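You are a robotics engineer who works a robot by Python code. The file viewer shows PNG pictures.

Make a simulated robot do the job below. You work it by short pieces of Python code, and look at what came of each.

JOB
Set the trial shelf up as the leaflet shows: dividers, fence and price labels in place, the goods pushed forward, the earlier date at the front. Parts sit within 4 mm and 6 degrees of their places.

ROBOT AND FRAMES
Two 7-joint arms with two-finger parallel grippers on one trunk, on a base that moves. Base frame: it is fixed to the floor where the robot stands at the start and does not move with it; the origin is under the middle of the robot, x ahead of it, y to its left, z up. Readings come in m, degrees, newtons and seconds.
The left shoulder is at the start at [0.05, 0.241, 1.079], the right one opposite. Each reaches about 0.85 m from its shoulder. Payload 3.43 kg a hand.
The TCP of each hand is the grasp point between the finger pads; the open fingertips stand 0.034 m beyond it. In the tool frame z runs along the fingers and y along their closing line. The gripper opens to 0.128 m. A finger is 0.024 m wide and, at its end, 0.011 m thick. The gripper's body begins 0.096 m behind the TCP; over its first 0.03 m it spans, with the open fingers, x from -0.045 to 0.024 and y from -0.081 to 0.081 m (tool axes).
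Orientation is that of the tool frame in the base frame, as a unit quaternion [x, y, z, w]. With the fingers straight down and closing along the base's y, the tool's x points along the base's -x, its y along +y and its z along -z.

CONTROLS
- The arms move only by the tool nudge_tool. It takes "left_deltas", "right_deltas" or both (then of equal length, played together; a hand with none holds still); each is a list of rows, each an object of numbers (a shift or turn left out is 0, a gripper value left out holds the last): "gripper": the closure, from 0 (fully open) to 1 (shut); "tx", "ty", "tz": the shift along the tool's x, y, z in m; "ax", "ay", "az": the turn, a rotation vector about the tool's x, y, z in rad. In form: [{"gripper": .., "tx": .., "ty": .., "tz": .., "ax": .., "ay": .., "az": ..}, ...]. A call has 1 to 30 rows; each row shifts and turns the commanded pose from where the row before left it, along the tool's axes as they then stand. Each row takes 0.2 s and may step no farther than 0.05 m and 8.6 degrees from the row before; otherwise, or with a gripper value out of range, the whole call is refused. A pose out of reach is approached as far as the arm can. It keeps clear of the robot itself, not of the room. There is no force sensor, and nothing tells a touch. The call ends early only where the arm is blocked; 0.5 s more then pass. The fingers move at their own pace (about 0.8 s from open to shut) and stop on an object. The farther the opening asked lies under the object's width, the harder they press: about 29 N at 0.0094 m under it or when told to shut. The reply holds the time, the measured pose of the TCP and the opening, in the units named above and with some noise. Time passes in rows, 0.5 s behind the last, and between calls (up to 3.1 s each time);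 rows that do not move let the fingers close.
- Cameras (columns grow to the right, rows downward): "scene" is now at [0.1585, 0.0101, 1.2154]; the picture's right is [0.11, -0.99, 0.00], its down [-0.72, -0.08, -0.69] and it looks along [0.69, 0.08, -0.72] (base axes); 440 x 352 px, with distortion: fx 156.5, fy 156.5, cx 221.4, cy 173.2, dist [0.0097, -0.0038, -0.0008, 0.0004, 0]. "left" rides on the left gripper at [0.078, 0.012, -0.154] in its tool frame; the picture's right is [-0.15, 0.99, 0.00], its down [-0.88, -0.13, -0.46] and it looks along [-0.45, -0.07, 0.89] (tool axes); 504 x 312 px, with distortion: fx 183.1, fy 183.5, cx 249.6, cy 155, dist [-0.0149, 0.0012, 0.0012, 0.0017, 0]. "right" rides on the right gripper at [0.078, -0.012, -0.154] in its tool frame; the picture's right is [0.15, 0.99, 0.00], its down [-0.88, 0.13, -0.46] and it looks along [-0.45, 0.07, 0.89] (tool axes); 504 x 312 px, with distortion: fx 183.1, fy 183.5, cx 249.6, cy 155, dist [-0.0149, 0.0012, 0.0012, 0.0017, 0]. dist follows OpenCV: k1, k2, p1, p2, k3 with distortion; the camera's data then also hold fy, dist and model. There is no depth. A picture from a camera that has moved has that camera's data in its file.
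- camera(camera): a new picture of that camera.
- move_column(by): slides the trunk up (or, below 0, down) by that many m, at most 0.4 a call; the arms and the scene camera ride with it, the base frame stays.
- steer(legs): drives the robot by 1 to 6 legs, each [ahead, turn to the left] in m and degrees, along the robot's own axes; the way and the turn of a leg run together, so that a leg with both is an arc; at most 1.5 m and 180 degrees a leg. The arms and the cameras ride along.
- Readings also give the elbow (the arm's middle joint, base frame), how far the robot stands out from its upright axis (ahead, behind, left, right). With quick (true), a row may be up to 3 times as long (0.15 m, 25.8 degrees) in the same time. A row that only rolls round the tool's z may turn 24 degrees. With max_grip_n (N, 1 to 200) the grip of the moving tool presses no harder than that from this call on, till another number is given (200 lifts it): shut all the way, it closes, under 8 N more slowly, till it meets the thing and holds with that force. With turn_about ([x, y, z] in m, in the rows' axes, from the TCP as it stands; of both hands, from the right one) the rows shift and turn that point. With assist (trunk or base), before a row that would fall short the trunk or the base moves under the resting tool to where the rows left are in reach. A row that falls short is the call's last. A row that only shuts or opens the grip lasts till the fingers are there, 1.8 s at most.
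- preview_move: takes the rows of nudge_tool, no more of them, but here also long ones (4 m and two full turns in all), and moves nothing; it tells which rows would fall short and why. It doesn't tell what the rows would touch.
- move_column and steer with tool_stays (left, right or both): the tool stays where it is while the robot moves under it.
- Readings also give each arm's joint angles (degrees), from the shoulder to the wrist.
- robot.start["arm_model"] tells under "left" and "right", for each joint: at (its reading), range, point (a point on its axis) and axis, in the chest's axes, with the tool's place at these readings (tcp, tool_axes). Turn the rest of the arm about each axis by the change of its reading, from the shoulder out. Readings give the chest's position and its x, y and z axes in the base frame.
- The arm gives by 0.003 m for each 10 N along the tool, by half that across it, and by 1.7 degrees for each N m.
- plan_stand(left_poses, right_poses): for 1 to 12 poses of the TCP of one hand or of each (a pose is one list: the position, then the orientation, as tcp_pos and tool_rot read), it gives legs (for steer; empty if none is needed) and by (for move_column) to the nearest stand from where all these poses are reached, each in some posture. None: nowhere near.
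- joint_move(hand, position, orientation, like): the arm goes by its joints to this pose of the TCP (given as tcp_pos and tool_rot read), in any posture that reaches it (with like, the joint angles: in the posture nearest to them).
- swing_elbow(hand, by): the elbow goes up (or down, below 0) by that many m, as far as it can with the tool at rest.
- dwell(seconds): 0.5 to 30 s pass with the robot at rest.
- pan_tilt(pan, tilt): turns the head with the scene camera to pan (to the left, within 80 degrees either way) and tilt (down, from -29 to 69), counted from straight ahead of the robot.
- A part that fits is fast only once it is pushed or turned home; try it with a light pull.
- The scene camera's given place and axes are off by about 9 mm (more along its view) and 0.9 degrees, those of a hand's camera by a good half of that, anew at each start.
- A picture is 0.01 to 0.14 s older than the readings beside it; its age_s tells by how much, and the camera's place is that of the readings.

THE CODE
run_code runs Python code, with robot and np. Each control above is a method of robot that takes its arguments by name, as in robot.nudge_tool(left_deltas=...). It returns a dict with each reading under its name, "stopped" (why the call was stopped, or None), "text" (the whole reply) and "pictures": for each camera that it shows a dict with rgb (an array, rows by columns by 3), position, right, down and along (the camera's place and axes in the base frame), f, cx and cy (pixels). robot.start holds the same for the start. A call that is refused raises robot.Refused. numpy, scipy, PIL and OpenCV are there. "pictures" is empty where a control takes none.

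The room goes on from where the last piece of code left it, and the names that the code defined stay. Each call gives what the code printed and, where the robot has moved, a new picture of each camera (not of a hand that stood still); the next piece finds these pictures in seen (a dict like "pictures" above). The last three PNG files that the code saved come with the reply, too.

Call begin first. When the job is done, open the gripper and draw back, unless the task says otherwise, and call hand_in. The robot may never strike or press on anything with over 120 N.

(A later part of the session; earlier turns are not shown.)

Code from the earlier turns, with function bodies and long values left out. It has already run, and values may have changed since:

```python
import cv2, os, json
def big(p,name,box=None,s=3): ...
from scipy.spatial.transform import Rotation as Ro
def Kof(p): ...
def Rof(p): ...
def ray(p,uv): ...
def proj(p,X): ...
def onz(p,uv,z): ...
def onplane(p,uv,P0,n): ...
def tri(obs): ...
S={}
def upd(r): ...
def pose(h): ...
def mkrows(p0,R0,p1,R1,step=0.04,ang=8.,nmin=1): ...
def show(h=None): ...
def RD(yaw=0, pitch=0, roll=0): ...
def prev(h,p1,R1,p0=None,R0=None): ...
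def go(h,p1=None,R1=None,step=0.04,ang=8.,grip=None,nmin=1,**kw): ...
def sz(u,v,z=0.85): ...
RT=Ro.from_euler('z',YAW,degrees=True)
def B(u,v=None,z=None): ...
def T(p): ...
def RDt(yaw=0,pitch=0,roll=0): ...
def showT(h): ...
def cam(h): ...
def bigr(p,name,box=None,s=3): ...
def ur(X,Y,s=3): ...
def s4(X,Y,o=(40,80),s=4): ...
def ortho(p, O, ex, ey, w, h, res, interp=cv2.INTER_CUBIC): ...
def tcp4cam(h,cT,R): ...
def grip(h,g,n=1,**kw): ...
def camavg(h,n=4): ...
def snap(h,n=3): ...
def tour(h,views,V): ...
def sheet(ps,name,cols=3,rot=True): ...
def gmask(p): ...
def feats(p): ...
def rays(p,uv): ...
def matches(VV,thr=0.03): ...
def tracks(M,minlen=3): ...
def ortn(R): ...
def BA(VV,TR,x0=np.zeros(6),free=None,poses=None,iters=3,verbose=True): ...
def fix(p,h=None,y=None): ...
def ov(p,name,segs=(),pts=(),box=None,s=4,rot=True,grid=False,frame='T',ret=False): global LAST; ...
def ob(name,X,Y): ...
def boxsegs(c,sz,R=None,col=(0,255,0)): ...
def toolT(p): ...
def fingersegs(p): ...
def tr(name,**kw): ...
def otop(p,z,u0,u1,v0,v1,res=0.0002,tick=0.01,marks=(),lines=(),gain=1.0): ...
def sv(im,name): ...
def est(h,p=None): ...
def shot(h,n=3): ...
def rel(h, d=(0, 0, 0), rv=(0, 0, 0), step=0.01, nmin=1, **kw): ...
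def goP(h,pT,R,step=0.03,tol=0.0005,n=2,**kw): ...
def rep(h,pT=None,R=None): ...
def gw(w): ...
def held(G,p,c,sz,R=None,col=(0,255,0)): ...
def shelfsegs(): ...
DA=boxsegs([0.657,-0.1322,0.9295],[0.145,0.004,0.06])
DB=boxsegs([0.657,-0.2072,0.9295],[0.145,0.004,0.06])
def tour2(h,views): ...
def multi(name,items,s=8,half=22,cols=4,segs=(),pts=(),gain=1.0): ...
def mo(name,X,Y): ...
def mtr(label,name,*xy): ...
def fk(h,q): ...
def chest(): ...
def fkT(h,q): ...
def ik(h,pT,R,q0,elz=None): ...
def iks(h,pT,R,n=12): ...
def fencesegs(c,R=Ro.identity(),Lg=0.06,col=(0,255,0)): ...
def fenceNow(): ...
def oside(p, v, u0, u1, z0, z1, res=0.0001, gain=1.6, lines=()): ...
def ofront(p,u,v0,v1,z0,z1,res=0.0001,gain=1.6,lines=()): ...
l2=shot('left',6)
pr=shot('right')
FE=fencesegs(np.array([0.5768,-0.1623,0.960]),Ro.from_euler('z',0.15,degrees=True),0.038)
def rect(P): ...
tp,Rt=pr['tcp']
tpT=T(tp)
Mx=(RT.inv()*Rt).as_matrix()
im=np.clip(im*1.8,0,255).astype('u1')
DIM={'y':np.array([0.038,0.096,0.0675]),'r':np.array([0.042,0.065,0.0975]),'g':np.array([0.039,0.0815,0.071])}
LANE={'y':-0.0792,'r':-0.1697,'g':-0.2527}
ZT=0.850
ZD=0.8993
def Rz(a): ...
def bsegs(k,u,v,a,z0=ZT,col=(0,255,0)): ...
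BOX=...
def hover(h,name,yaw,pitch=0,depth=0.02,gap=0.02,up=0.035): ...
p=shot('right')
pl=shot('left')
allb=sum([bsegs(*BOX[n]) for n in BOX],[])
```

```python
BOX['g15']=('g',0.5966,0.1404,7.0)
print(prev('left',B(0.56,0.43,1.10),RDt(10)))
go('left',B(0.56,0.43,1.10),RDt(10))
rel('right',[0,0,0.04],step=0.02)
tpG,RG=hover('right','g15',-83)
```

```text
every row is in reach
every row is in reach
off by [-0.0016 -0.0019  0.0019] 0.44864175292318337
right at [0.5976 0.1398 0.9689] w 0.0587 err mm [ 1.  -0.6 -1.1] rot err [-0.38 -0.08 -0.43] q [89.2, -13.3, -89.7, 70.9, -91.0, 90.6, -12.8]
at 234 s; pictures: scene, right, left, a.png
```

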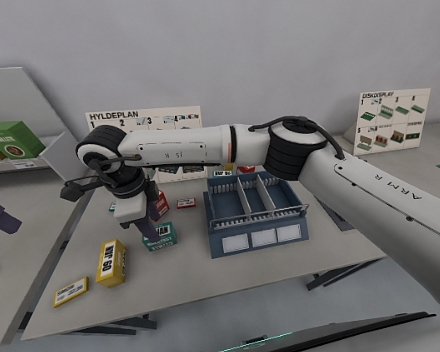

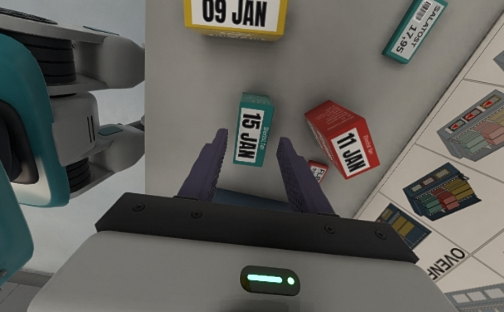

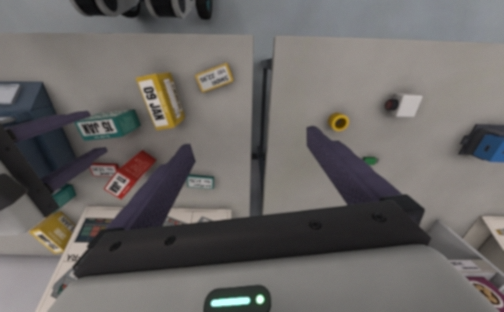

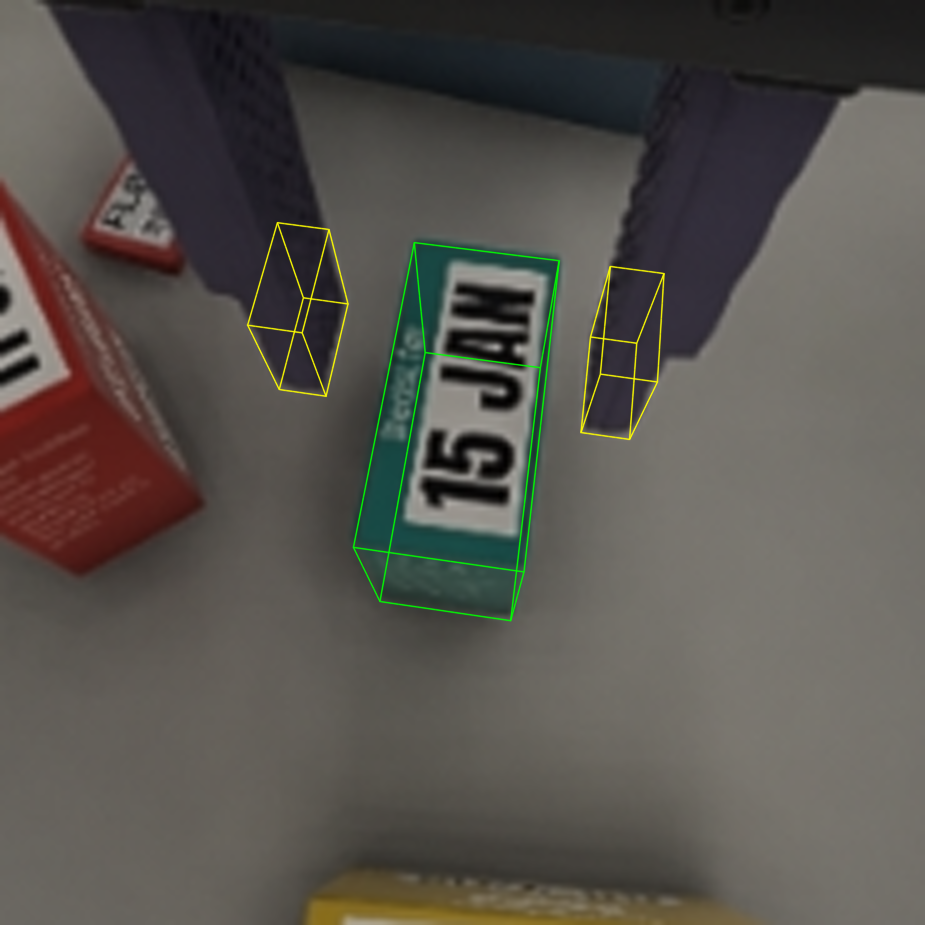

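```python
HELD={}
def grab(h,name,tp,R,force=20,lift=0.145):
    k,u,v,a=BOX[name]
    goP(h,tp,R,step=0.012,n=1,tol=0.0008)
    w=grip(h,gw(DIM[k][0]-0.02),3,max_grip_n=force);print('width',w)
    G=est(h)
    # box pose in the hand; centred between the pads
    Rb=RT*Rz(a);cb=B(u,v,ZT+DIM[k][2]/2);cl=G[1].inv().apply(cb-G[0]);cl[1]=0
    HELD[h]=dict(k=k,c=cl,R=G[1].inv()*Rb,name=name);print('in hand',cl)
    rel(h,[0,0,0.015],step=0.005);rel(h,[0,0,lift-0.015],step=0.03);print('width',S[h+'_grip_width'])
def heldsegs(h,p,col=(0,255,0)):
    H=HELD[h];tp,Rt=p['tcp'];return boxsegs(T(tp+Rt.apply(H['c'])),H.get('dim',DIM.get(H['k'])),RT.inv()*Rt*H['R'],col)
def tcpfor(h,cT,R): return np.array(cT)-T(R.apply(HELD[h]['c']))
def lanesegs(dv=0):
    o=[((0.584,v+dv,0.949),(0.731,v+dv+0.0003,0.949),(255,120,0)) for v in(-0.0282,-0.2962)]
    o+=[((0.5845,v+dv,0.9595),(0.7295,v+dv+0.0003,0.9595),(255,120,0)) for v in(-0.1302,-0.1342,-0.2052,-0.2092)]
    o+=[((0.5926,-0.03+dv,0.912),(0.5933,-0.295+dv,0.912),(255,120,0))]
    return o
grab('right','g15',tpG,RG)
RP=RDt(-90+0.15)
tP=tcpfor('right',[0.593+0.0195+0.010,LANE['g'],ZD+0.0355],RP);print(tP)
go('right',B(tP[0],tP[1],1.08),RP,step=0.03)
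goP('right',tP+[0,0,0.068],RP,step=0.015)
p=shot('right');ov(p,'a.png',heldsegs('right',p)+lanesegs(),box=(160,30,345,215),s=5)
```

```text
right at [0.5977 0.1395 0.9364] w 0.0587 err mm [ 1.1 -0.9  1.4] rot err [0.22 0.37 0.08] q [86.0, -12.9, -92.2, 70.7, -92.9, 87.3, -13.8]
width 0.04
in hand [0.0007 0.     0.0506]
width 0.04
[ 0.6225 -0.2534  0.9854]
right at [ 0.6234 -0.2541  1.0532] w 0.0400 err mm [ 0.9 -0.7 -0.2] rot err [0.05 0.35 0.  ] q [94.4, 54.3, -80.5, 109.2, -82.9, 101.6, -34.7]
at 246 s; pictures: scene, right, a.png
```

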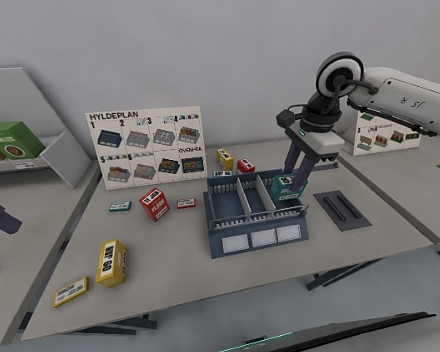

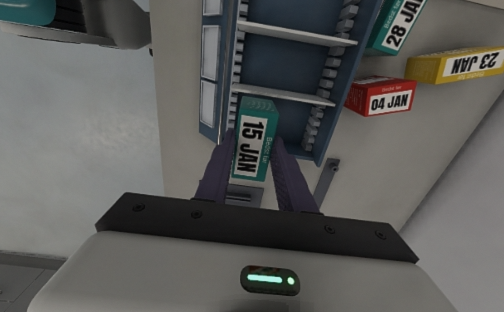

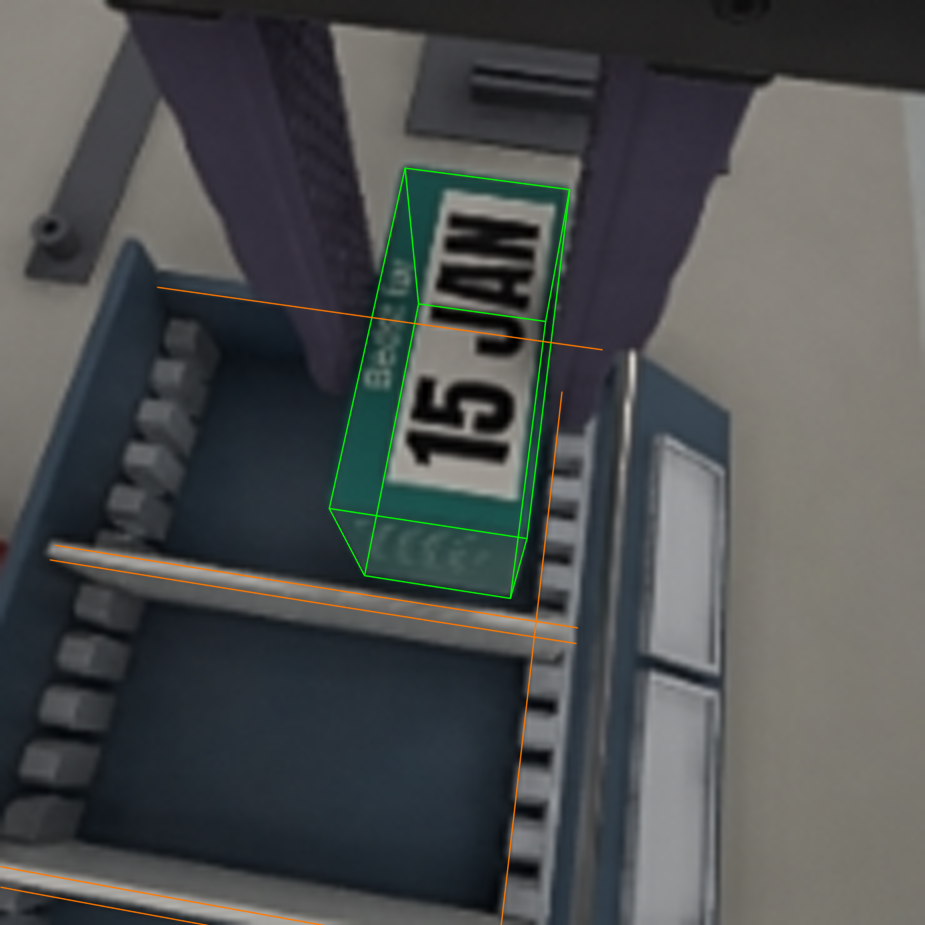

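```python
def lower(h,tP,R,over=0.001):
    # down in stages, steering out sideways error; stop if the hand lags
    for dz in (0.052,0.04,0.02,0.004,-over):
        tp,Rm=est(h);tp=T(tp);d=np.array(tP)+[0,0,dz]-tp
        if d[2]>0: continue
        d[:2]*=0.5;z=tp[2]+d[2]
        rel(h,d,step=0.005 if dz>0 else 0.002);tp=T(est(h)[0]);print('dz',dz,'err',((tp-tP-[0,0,dz])*1000).round(1))
        if tp[2]-z>0.0028 and dz>0: print('LAG');return False
    return True
if lower('right',tP,RP):
    print(grip('right',gw(0.040+0.009),2))
    rel('right',[0,0,0.04],step=0.008)
    p=shot('right');ov(p,'a.png',bsegs('g',0.6225,LANE['g'],0.15,ZD)+lanesegs(),box=(160,30,345,215),s=5)
```

```text
dz 0.052 err [0.6 0.3 0.2]
dz 0.04 err [-0.4  0.6  0.7]
dz 0.02 err [ 1.2 -0.1 -0.9]
dz 0.004 err [0.3 0.9 0.8]
dz -0.001 err [ 0.1 -0.6  1.8]
0.0488
at 254 s; pictures: scene, right, a.png
```

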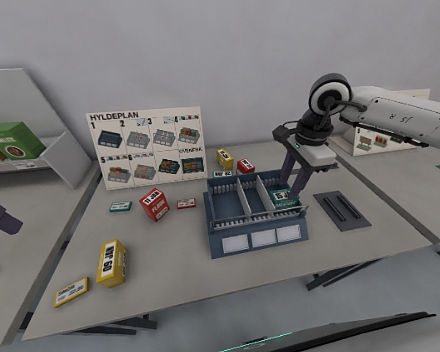

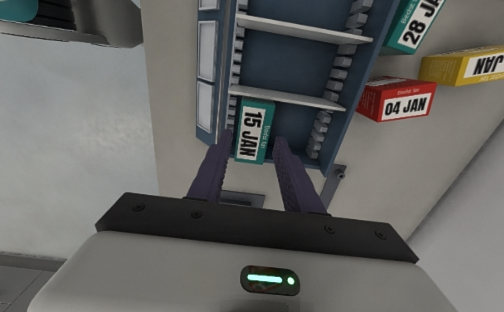

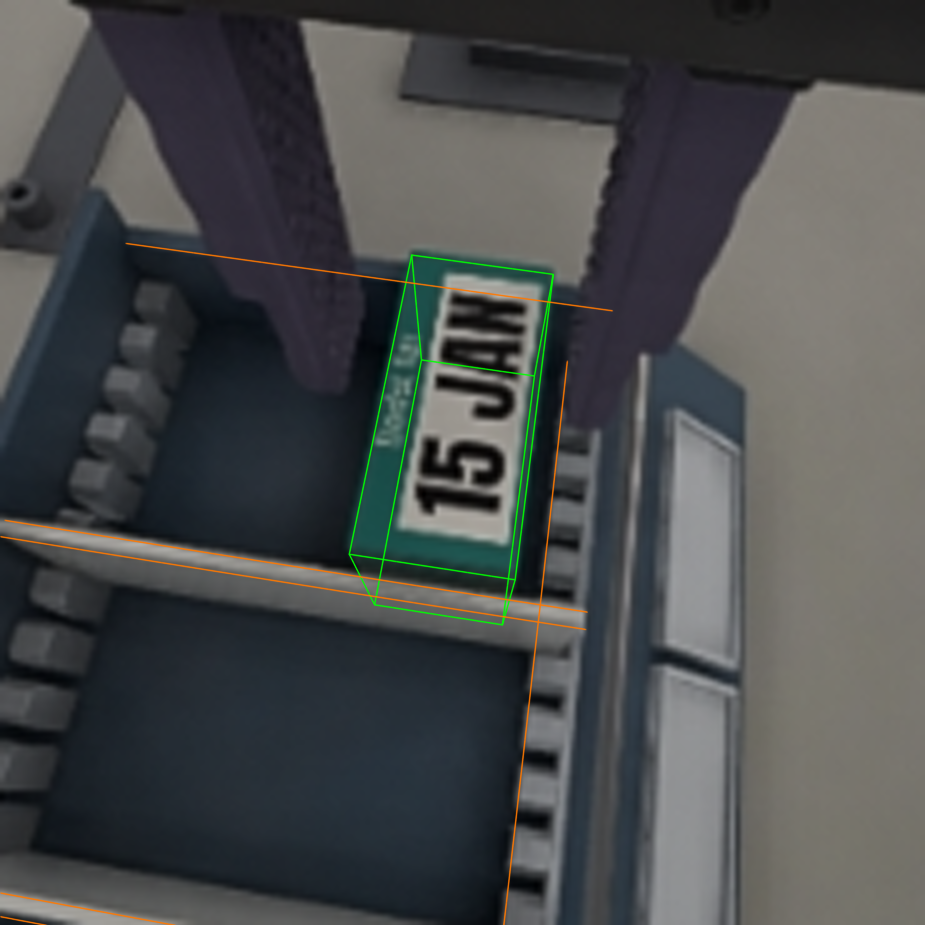

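```python
def push(h,v,uback,ufinal,R,ztip=0.909,clear=0.007):
    grip(h,0);w=S[h+'_grip_width']
    z=T(est(h)[0])[2]
    goP(h,[uback+clear-w/2,v,z],R,step=0.015,n=1,tol=0.0008)
    goP(h,[uback+clear-w/2,v,ztip+0.034],R,step=0.012,n=1,tol=0.0008)
    tp=T(est(h)[0]);d=ufinal-w/2-tp[0]
    rel(h,[d+0.003,0,0],step=0.0025);tp=T(est(h)[0]);print('finger at',tp[0]+w/2)
    d=ufinal-0.0012-w/2-tp[0]
    rel(h,[d,0,0],step=0.001);tp=T(est(h)[0]);print('finger at',tp[0]+w/2)
    p=shot(h)
    rel(h,[0.006,0,0],step=0.003);rel(h,[0,0,z-tp[2]],step=0.02)
    return p
pp=push('right',LANE['g'],0.642,0.632,RP)
go('right',B(0.615,LANE['g'],1.03),RP)
p=shot('right');ov(p,'a.png',bsegs('g',0.6128,LANE['g'],0.15,ZD)+lanesegs(),box=(160,30,345,215),s=5)
ov(pp,'b.png',bsegs('g',0.6128,LANE['g'],0.15,ZD)+lanesegs(),box=(160,30,385,215),s=5)
```

```text
right at [ 0.5851 -0.2519  1.0242] w 0.1275 err mm [-0.2  0.8 -0.4] rot err [ 0.12 -0.19 -0.03] q [90.8, 59.4, -81.3, 119.8, -85.1, 97.7, -29.8]
off by [-0.0029  0.0014  0.0023] 0.36274612664312694
right at [ 0.5851 -0.2535  0.9426] w 0.1275 err mm [-0.1 -0.8 -0.4] rot err [-0.12  0.33  0.03] q [83.9, 59.7, -88.5, 119.9, -94.4, 88.5, -30.4]
finger at 0.6368347558102266
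finger at 0.6320253260277192
at 266 s; pictures: scene, right, a.png, b.png
```

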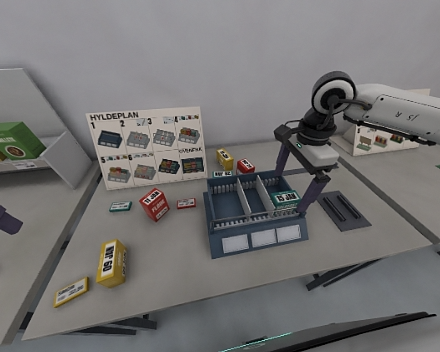

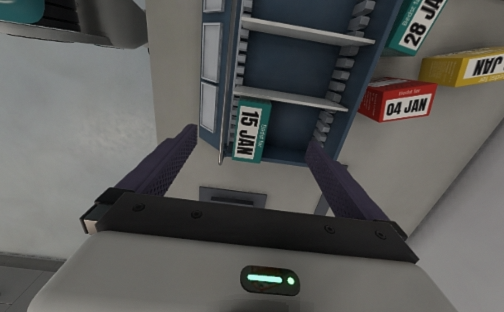

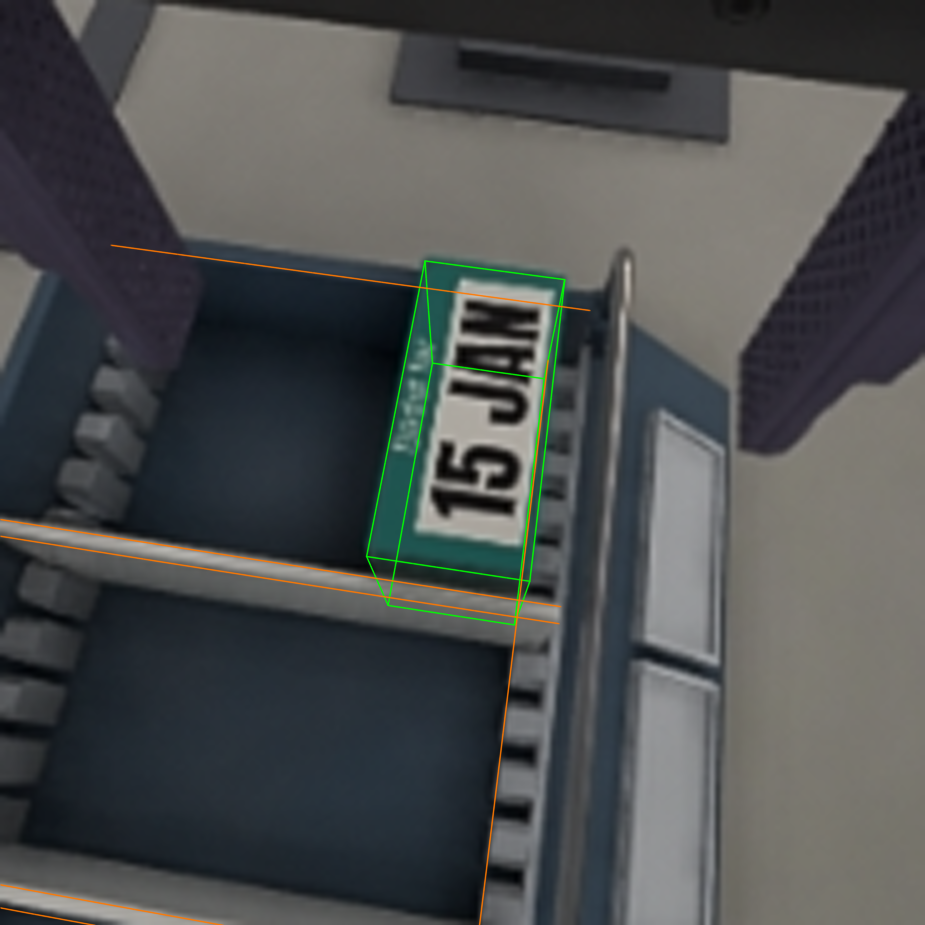

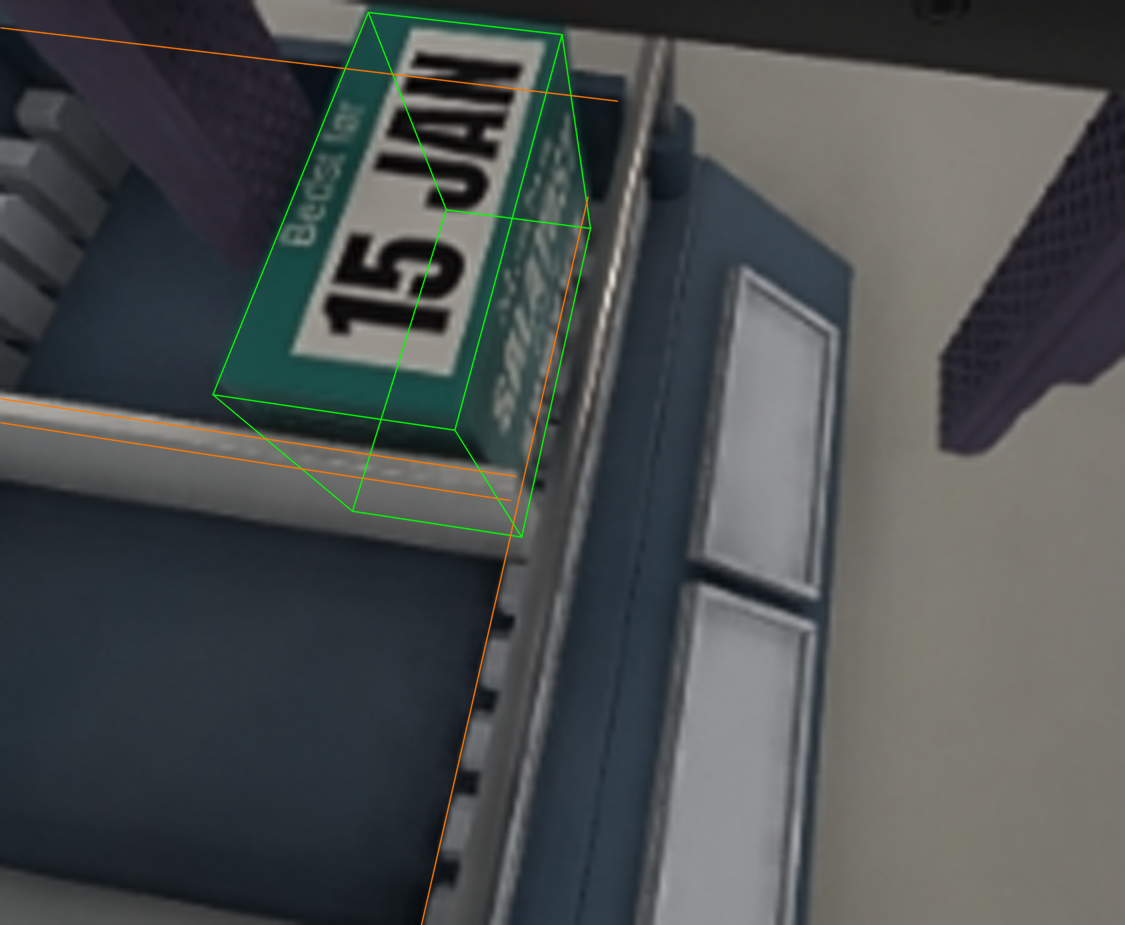

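```python
go('right',B(0.64,-0.24,1.07),RP)
tpG,RG=hover('right','r04',18.3,depth=0.022)
```

```text
every row is in reach
right at [ 0.8092 -0.1892  0.9942] w 0.0619 err mm [ 0.2 -0.  -0.3] rot err [-0.12 -0.13 -0.03] q [89.8, 19.6, -85.0, 52.2, -93.3, 93.7, -166.2]
at 272 s; pictures: scene, right, a.png
```

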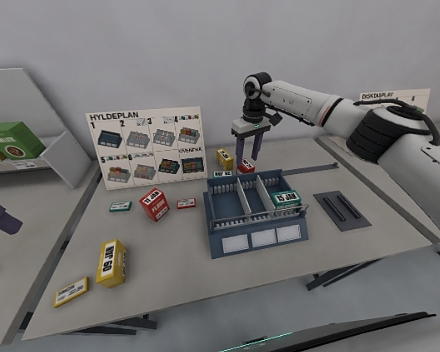

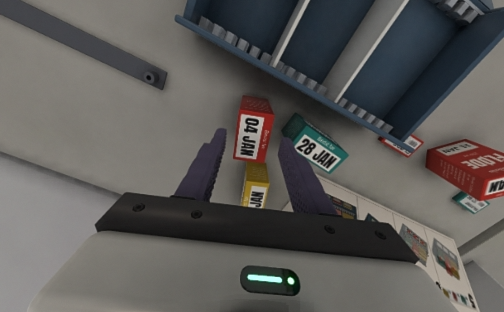

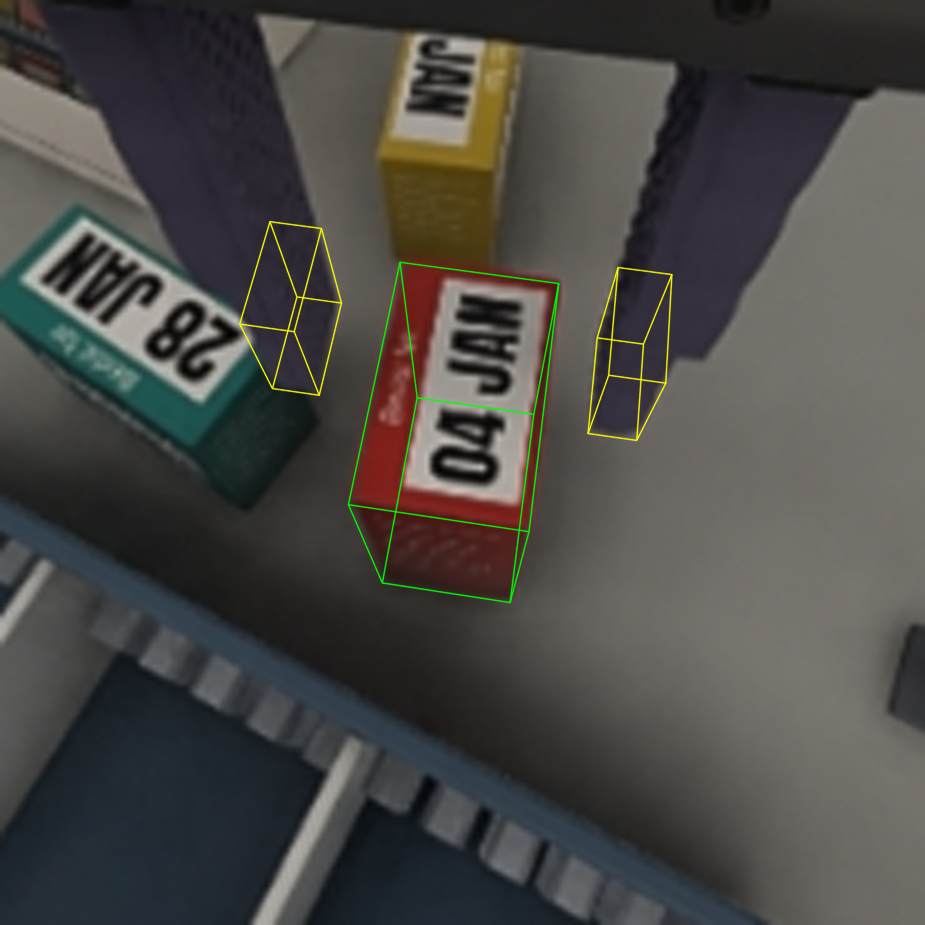

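```python
grab('right','r04',tpG,RG,lift=0.14)
tP=tcpfor('right',[0.593+0.021+0.005,LANE['r'],ZD+DIM['r'][2]/2],RP);print(tP)
print(prev('right',B(tP[0],tP[1],1.10),RP))
go('right',B(tP[0],tP[1],1.10),RP,step=0.03,ang=6)
goP('right',tP+[0,0,0.068],RP,step=0.015)
p=shot('right');ov(p,'a.png',heldsegs('right',p)+lanesegs(),box=(160,30,345,215),s=5)
```

```text
right at [ 0.8089 -0.1894  0.9606] w 0.0619 err mm [-0.1 -0.2  1.1] rot err [-0.15 -0.11  0.04] q [86.8, 19.8, -86.0, 52.5, -94.4, 90.5, -166.2]
width 0.0417
in hand [0.0004 0.     0.062 ]
width 0.0417
[ 0.619  -0.1701  1.0101]
every row is in reach
right at [ 0.6181 -0.1712  1.0791] w 0.0417 err mm [-0.9 -1.   1. ] rot err [ 0.07 -0.02  0.17] q [102.3, 41.6, -85.7, 107.5, -77.3, 99.0, -23.5]
at 285 s; pictures: scene, right, a.png
```

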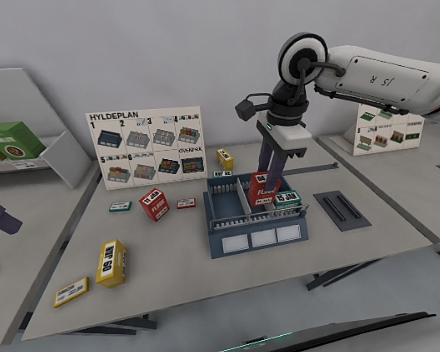

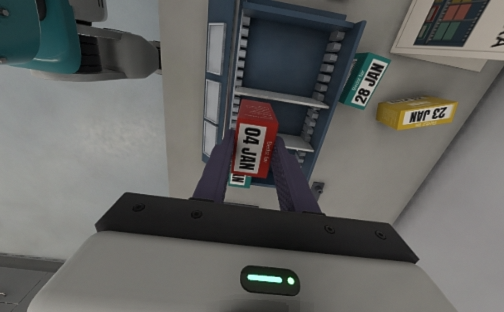

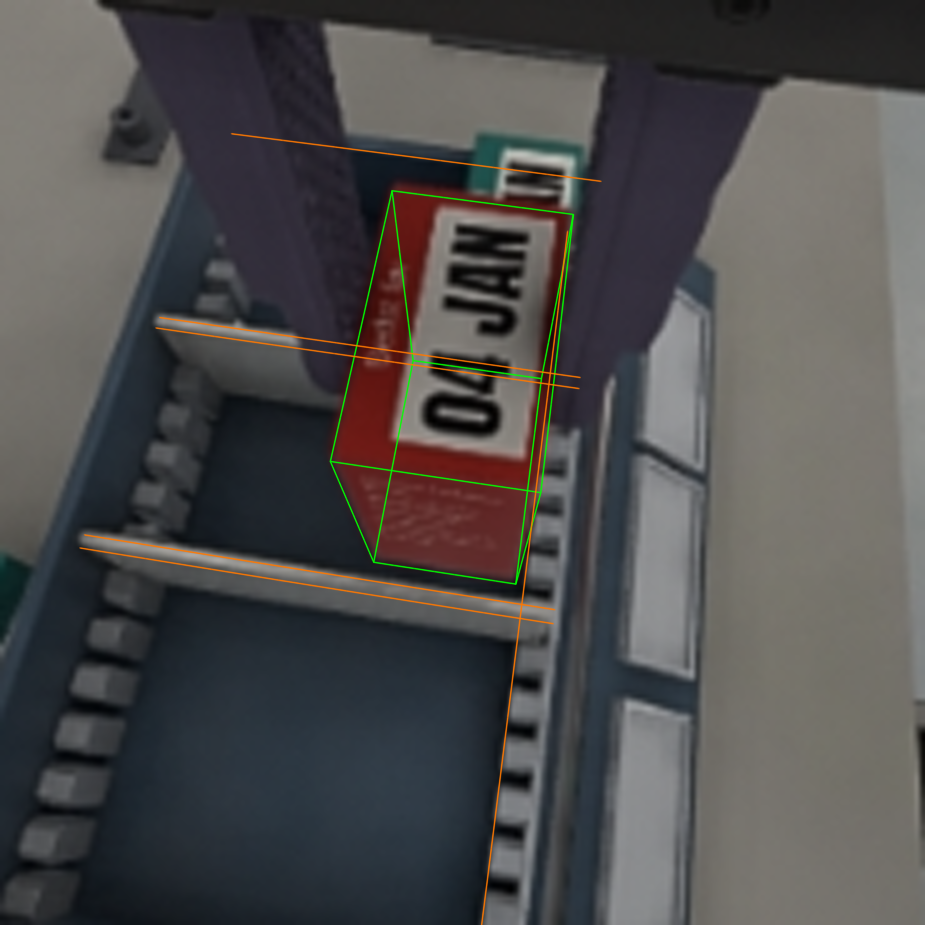

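```python
tP=tP+[0,0.0005,0]
rel('right',[0.0005,0.0013,0])
if lower('right',tP,RP):
    print(grip('right',gw(0.042+0.012),2))
    rel('right',[0,0,0.04],step=0.008)
    p=shot('right');ov(p,'a.png',bsegs('r',0.619,LANE['r'],0.15,ZD)+lanesegs(),box=(160,30,345,215),s=5)
```

```text
dz 0.052 err [-1.   0.9 -0. ]
dz 0.04 err [ 0.4  0.2 -1.1]
dz 0.02 err [ 0.  -1.  -0.2]
dz 0.004 err [-0.8  0.9  1.4]
dz -0.001 err [-0.1 -0.3  1.3]
0.0535
at 293 s; pictures: scene, right, a.png
```

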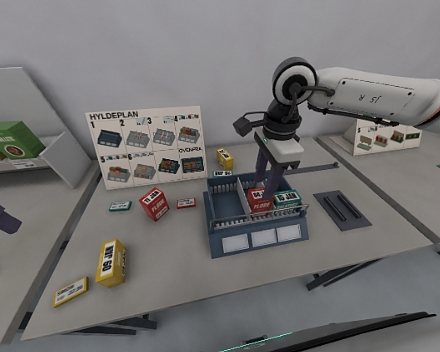

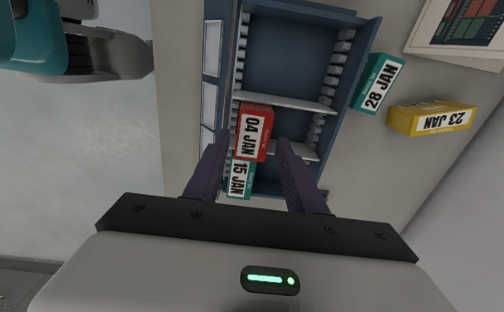

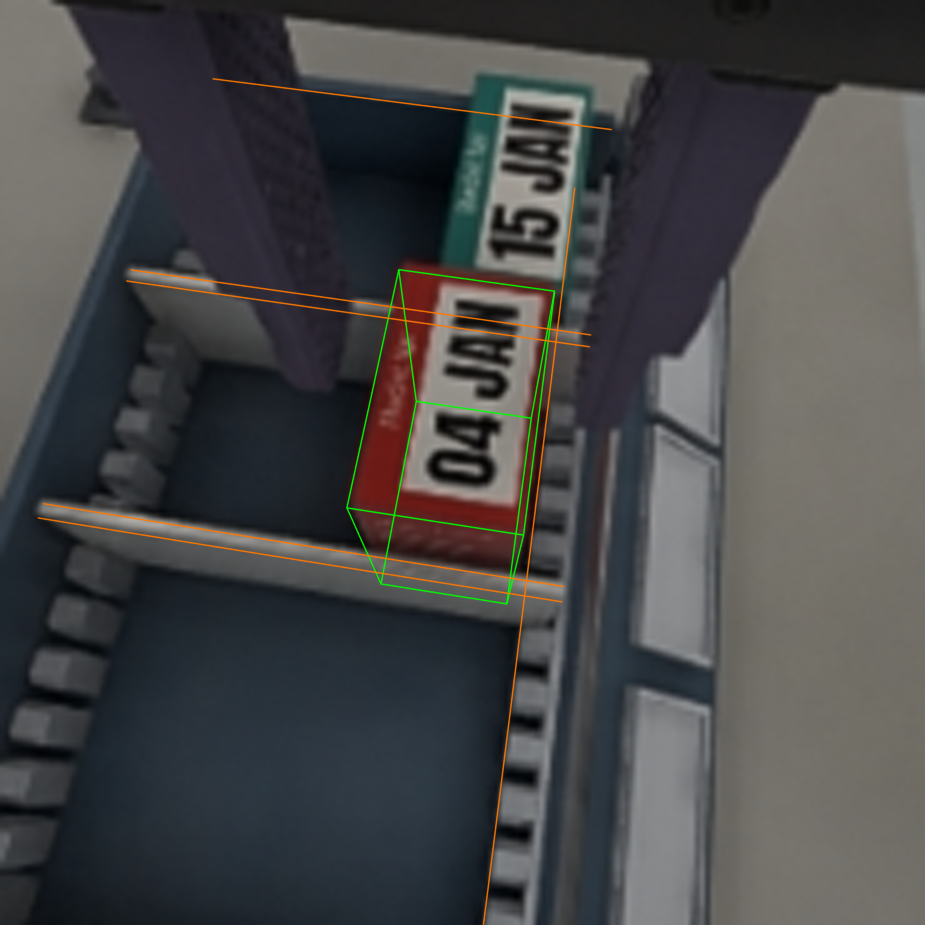

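```python
pp=push('right',LANE['r'],0.640,0.635,RP)
go('right',B(0.62,LANE['r'],1.07),RP)
p=shot('right');ov(p,'b.png',bsegs('r',0.614,LANE['r'],0.15,ZD)+bsegs('g',0.6128,LANE['g'],0.15,ZD)+lanesegs(),box=(160,30,345,215),s=5)
go('right',B(0.62,-0.42,1.08),RP)
go('left',B(0.56,0.30,1.08),RDt(90))
tpG,RG=hover('left','y09',189.9)
```

```text
right at [ 0.5841 -0.1694  1.0492] w 0.1276 err mm [0.9 0.3 0.7] rot err [-0.03 -0.03 -0.44] q [101.9, 44.7, -88.4, 116.9, -78.1, 94.9, -17.3]
right at [ 0.5836 -0.1713  0.943 ] w 0.1276 err mm [ 0.4 -1.6  0. ] rot err [ 0.3  -0.06  0.01] q [89.9, 45.6, -95.3, 118.8, -92.7, 85.1, -17.2]
finger at 0.6376849110974284
finger at 0.6344272189626768
off by [-0.0006 -0.0001  0.003 ] 0.34827589291439115
every row is in reach
off by [ 0.0009 -0.0015 -0.0031] 0.5736799205516169
left at [0.5456 0.2611 0.9672] w 0.0587 err mm [-0.4  0.6  0.7] rot err [-0.13 -0.1   0.29] q [101.2, 66.9, -105.1, 129.4, -89.6, 83.4, 72.5]
at 314 s; pictures: scene, right, left, b.png, a.png
```

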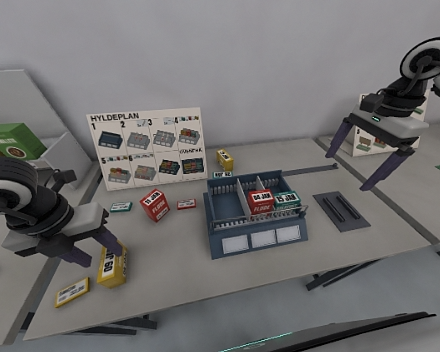

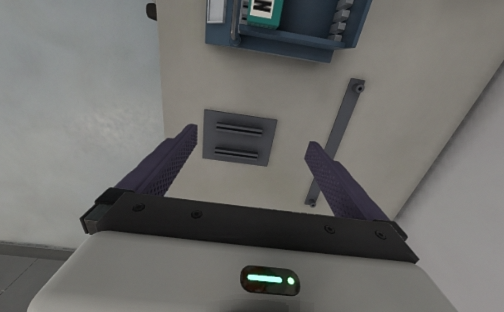

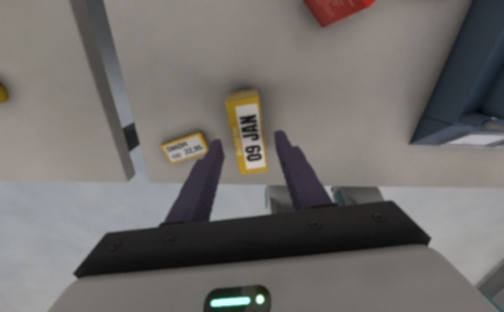

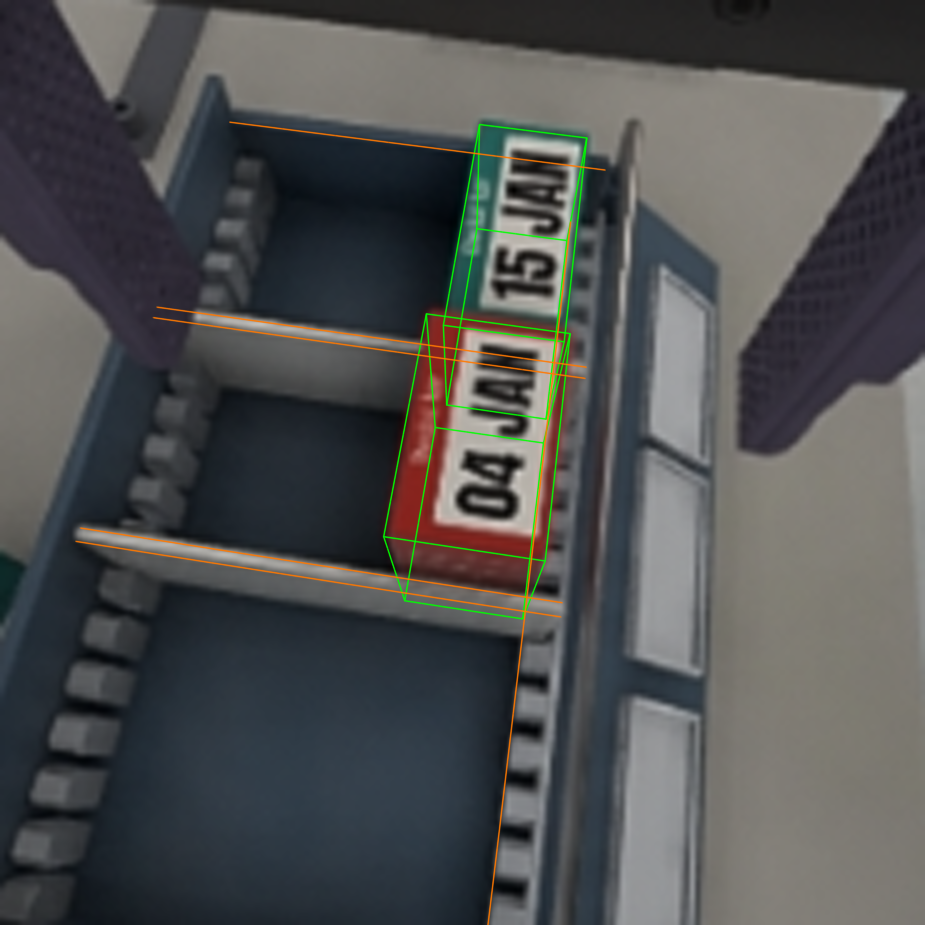

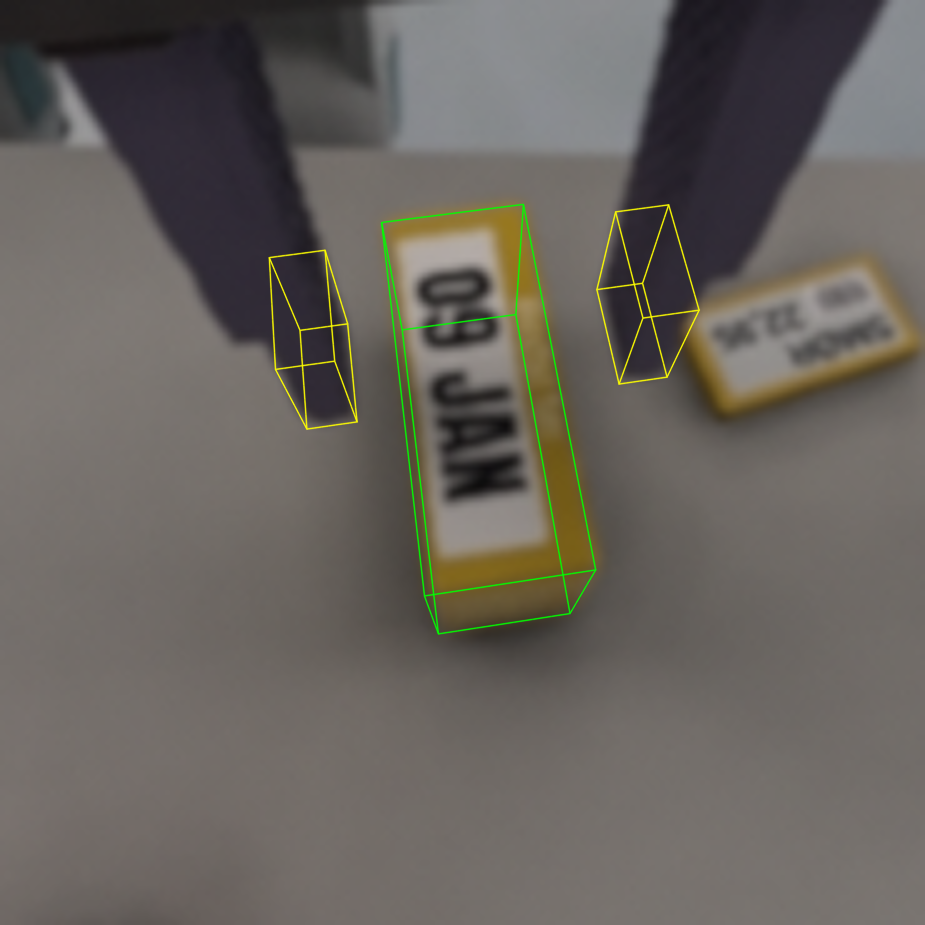

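```python
grab('left','y09',tpG,RG,lift=0.16)
RPL=RDt(90.15);dv=-0.0013
tP=tcpfor('left',[0.593+0.019+0.010,LANE['y']+dv,ZD+DIM['y'][2]/2],RPL);print(tP)
print(prev('left',B(tP[0],tP[1],1.095),RPL))
go('left',B(tP[0],tP[1],1.095),RPL,step=0.03,ang=6)
goP('left',tP+[0,0,0.068],RPL,step=0.015)
p=shot('left');ov(p,'a.png',heldsegs('left',p)+lanesegs(dv),box=(160,30,345,215),s=5)
```

```text
left at [0.5468 0.2599 0.9314] w 0.0587 err mm [ 0.8 -0.6 -0.1] rot err [ 0.33  0.27 -0.23] q [96.3, 65.6, -107.4, 128.3, -95.1, 79.7, 72.9]
width 0.0376
in hand [-0.0004  0.      0.0473]
width 0.0376
[ 0.622  -0.0809  0.9803]
every row is in reach
off by [ 0.0034 -0.001  -0.0033] 0.3124841571801674
left at [ 0.6214 -0.0808  1.049 ] w 0.0376 err mm [-0.6  0.1  0.7] rot err [-0.31 -0.06  0.3 ] q [101.1, -0.7, -90.4, 79.5, -79.0, 91.2, -8.9]
at 326 s; pictures: scene, left, a.png
```

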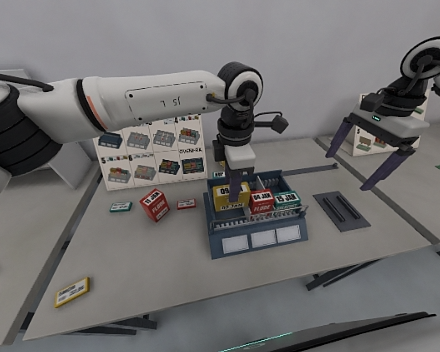

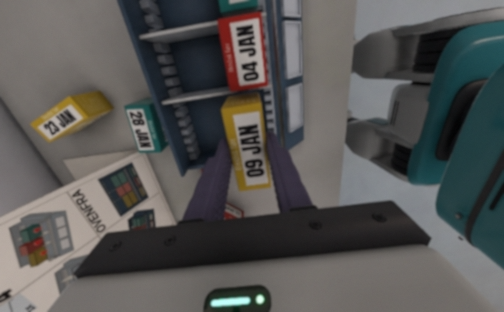

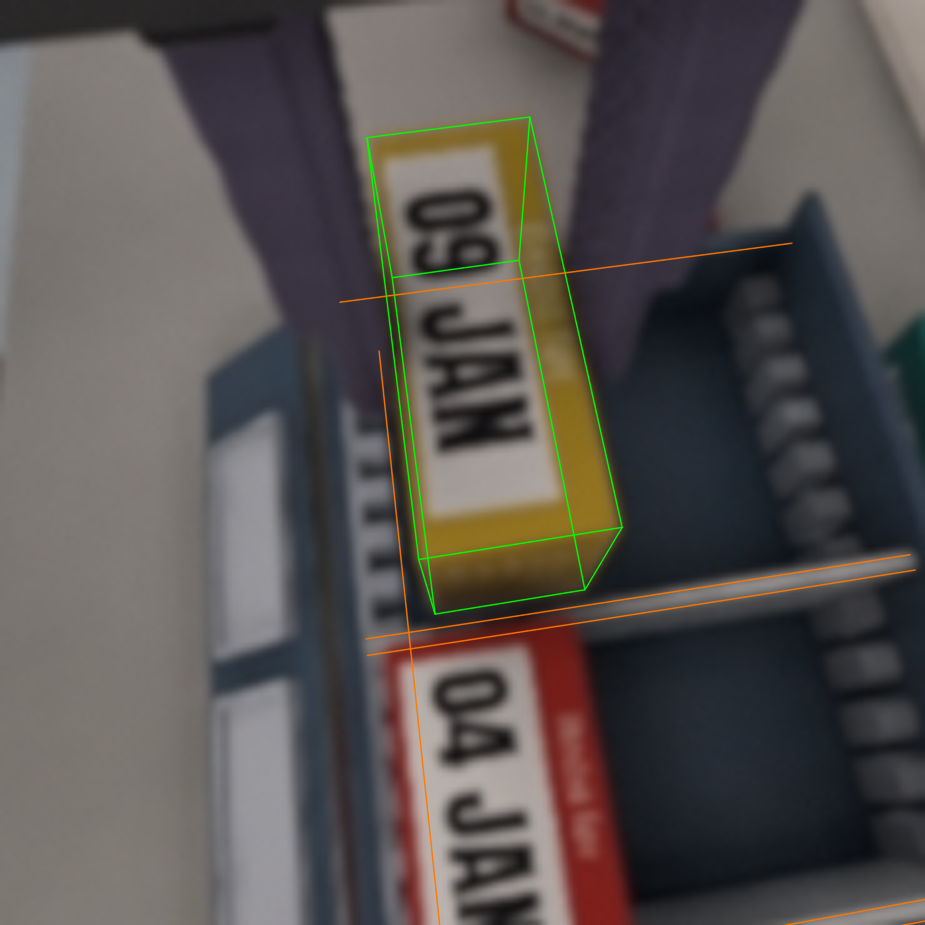

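```python
if lower('left',tP,RPL):
    print(grip('left',gw(0.038+0.009),2))
    rel('left',[0,0,0.045],step=0.008)
    p=shot('left');ov(p,'a.png',bsegs('y',0.622,LANE['y']+dv,0.15,ZD)+lanesegs(dv),box=(160,30,345,215),s=5)
```

```text
dz 0.052 err [ 0.4  0.8 -0. ]
dz 0.04 err [-0.1  1.  -1.6]
dz 0.02 err [0.2 1.2 1.7]
dz 0.004 err [-0.1  0.3  0.4]
dz -0.001 err [ 0.5 -1.1  2.9]
0.0465
at 334 s; pictures: scene, left, a.png
```

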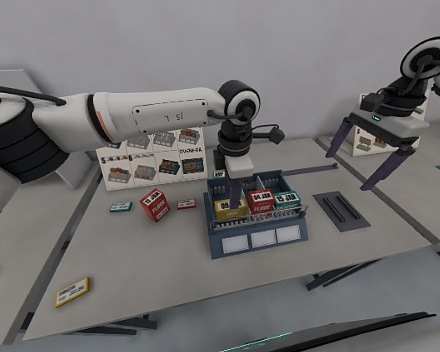

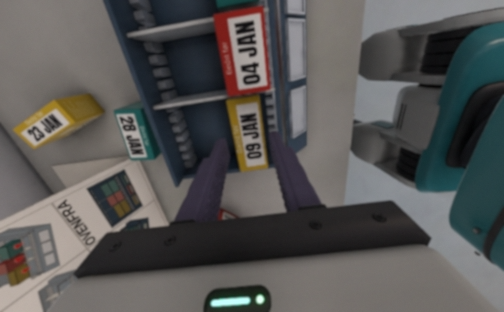

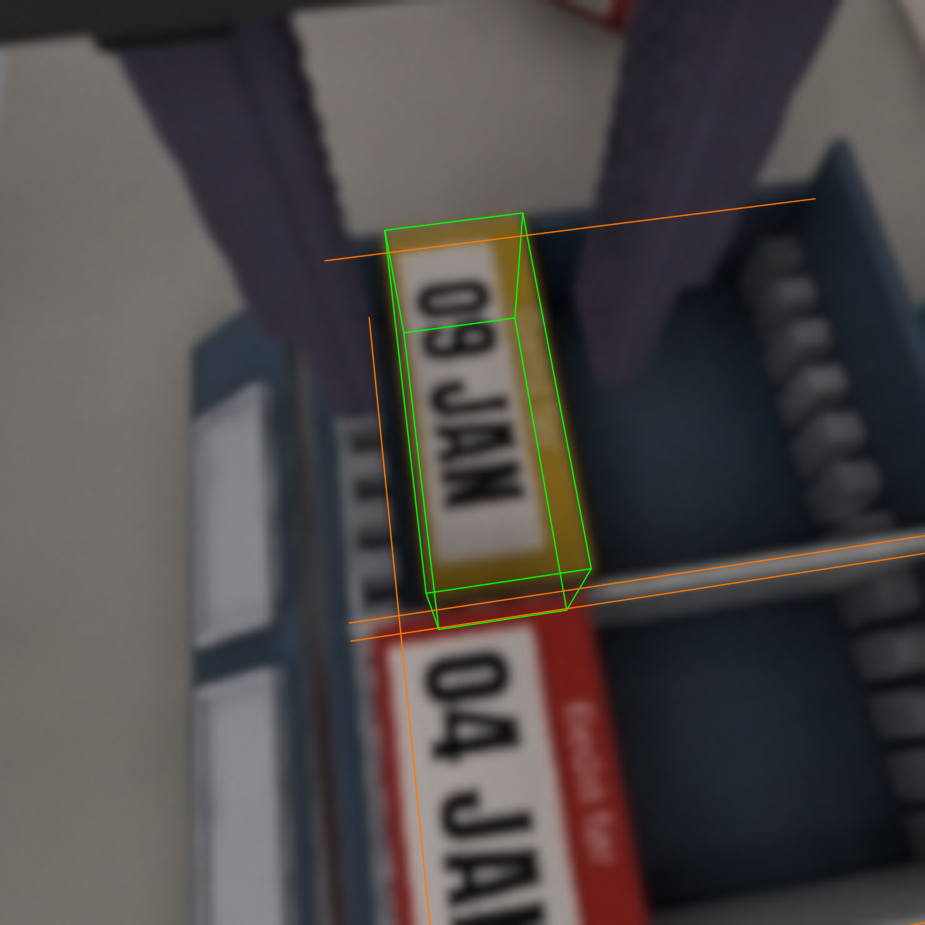

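```python
pp=push('left',LANE['y']+dv-0.0005,0.641,0.631,RPL)
rel('left',[0,0,0.05],step=0.025)
go('left',B(0.60,0.30,1.10),RDt(110))
go('right',B(0.68,-0.17,1.08),RDt(-10))
p=shot('right')
FRONT=bsegs('r',0.614,LANE['r'],0.15,ZD)+bsegs('g',0.6128,LANE['g'],0.15,ZD)+bsegs('y',0.612,LANE['y'],0.15,ZD)
ov(p,'a.png',FRONT+bsegs(*BOX['g28']),box=(130,20,390,215),s=5)
```

```text
left at [ 0.5831 -0.0814  1.0239] w 0.1282 err mm [-0.8 -0.4  0.2] rot err [ 0.13 -0.11 -0.16] q [99.4, 0.0, -91.7, 88.5, -80.7, 88.7, -1.3]
left at [ 0.5833 -0.0817  0.9427] w 0.1282 err mm [-0.6 -0.7 -0.3] rot err [0.16 0.43 0.3 ] q [91.9, -0.5, -98.3, 88.3, -87.4, 81.9, -0.7]
finger at 0.6341904851778524
finger at 0.6298432187679763
at 350 s; pictures: scene, right, left, a.png
```

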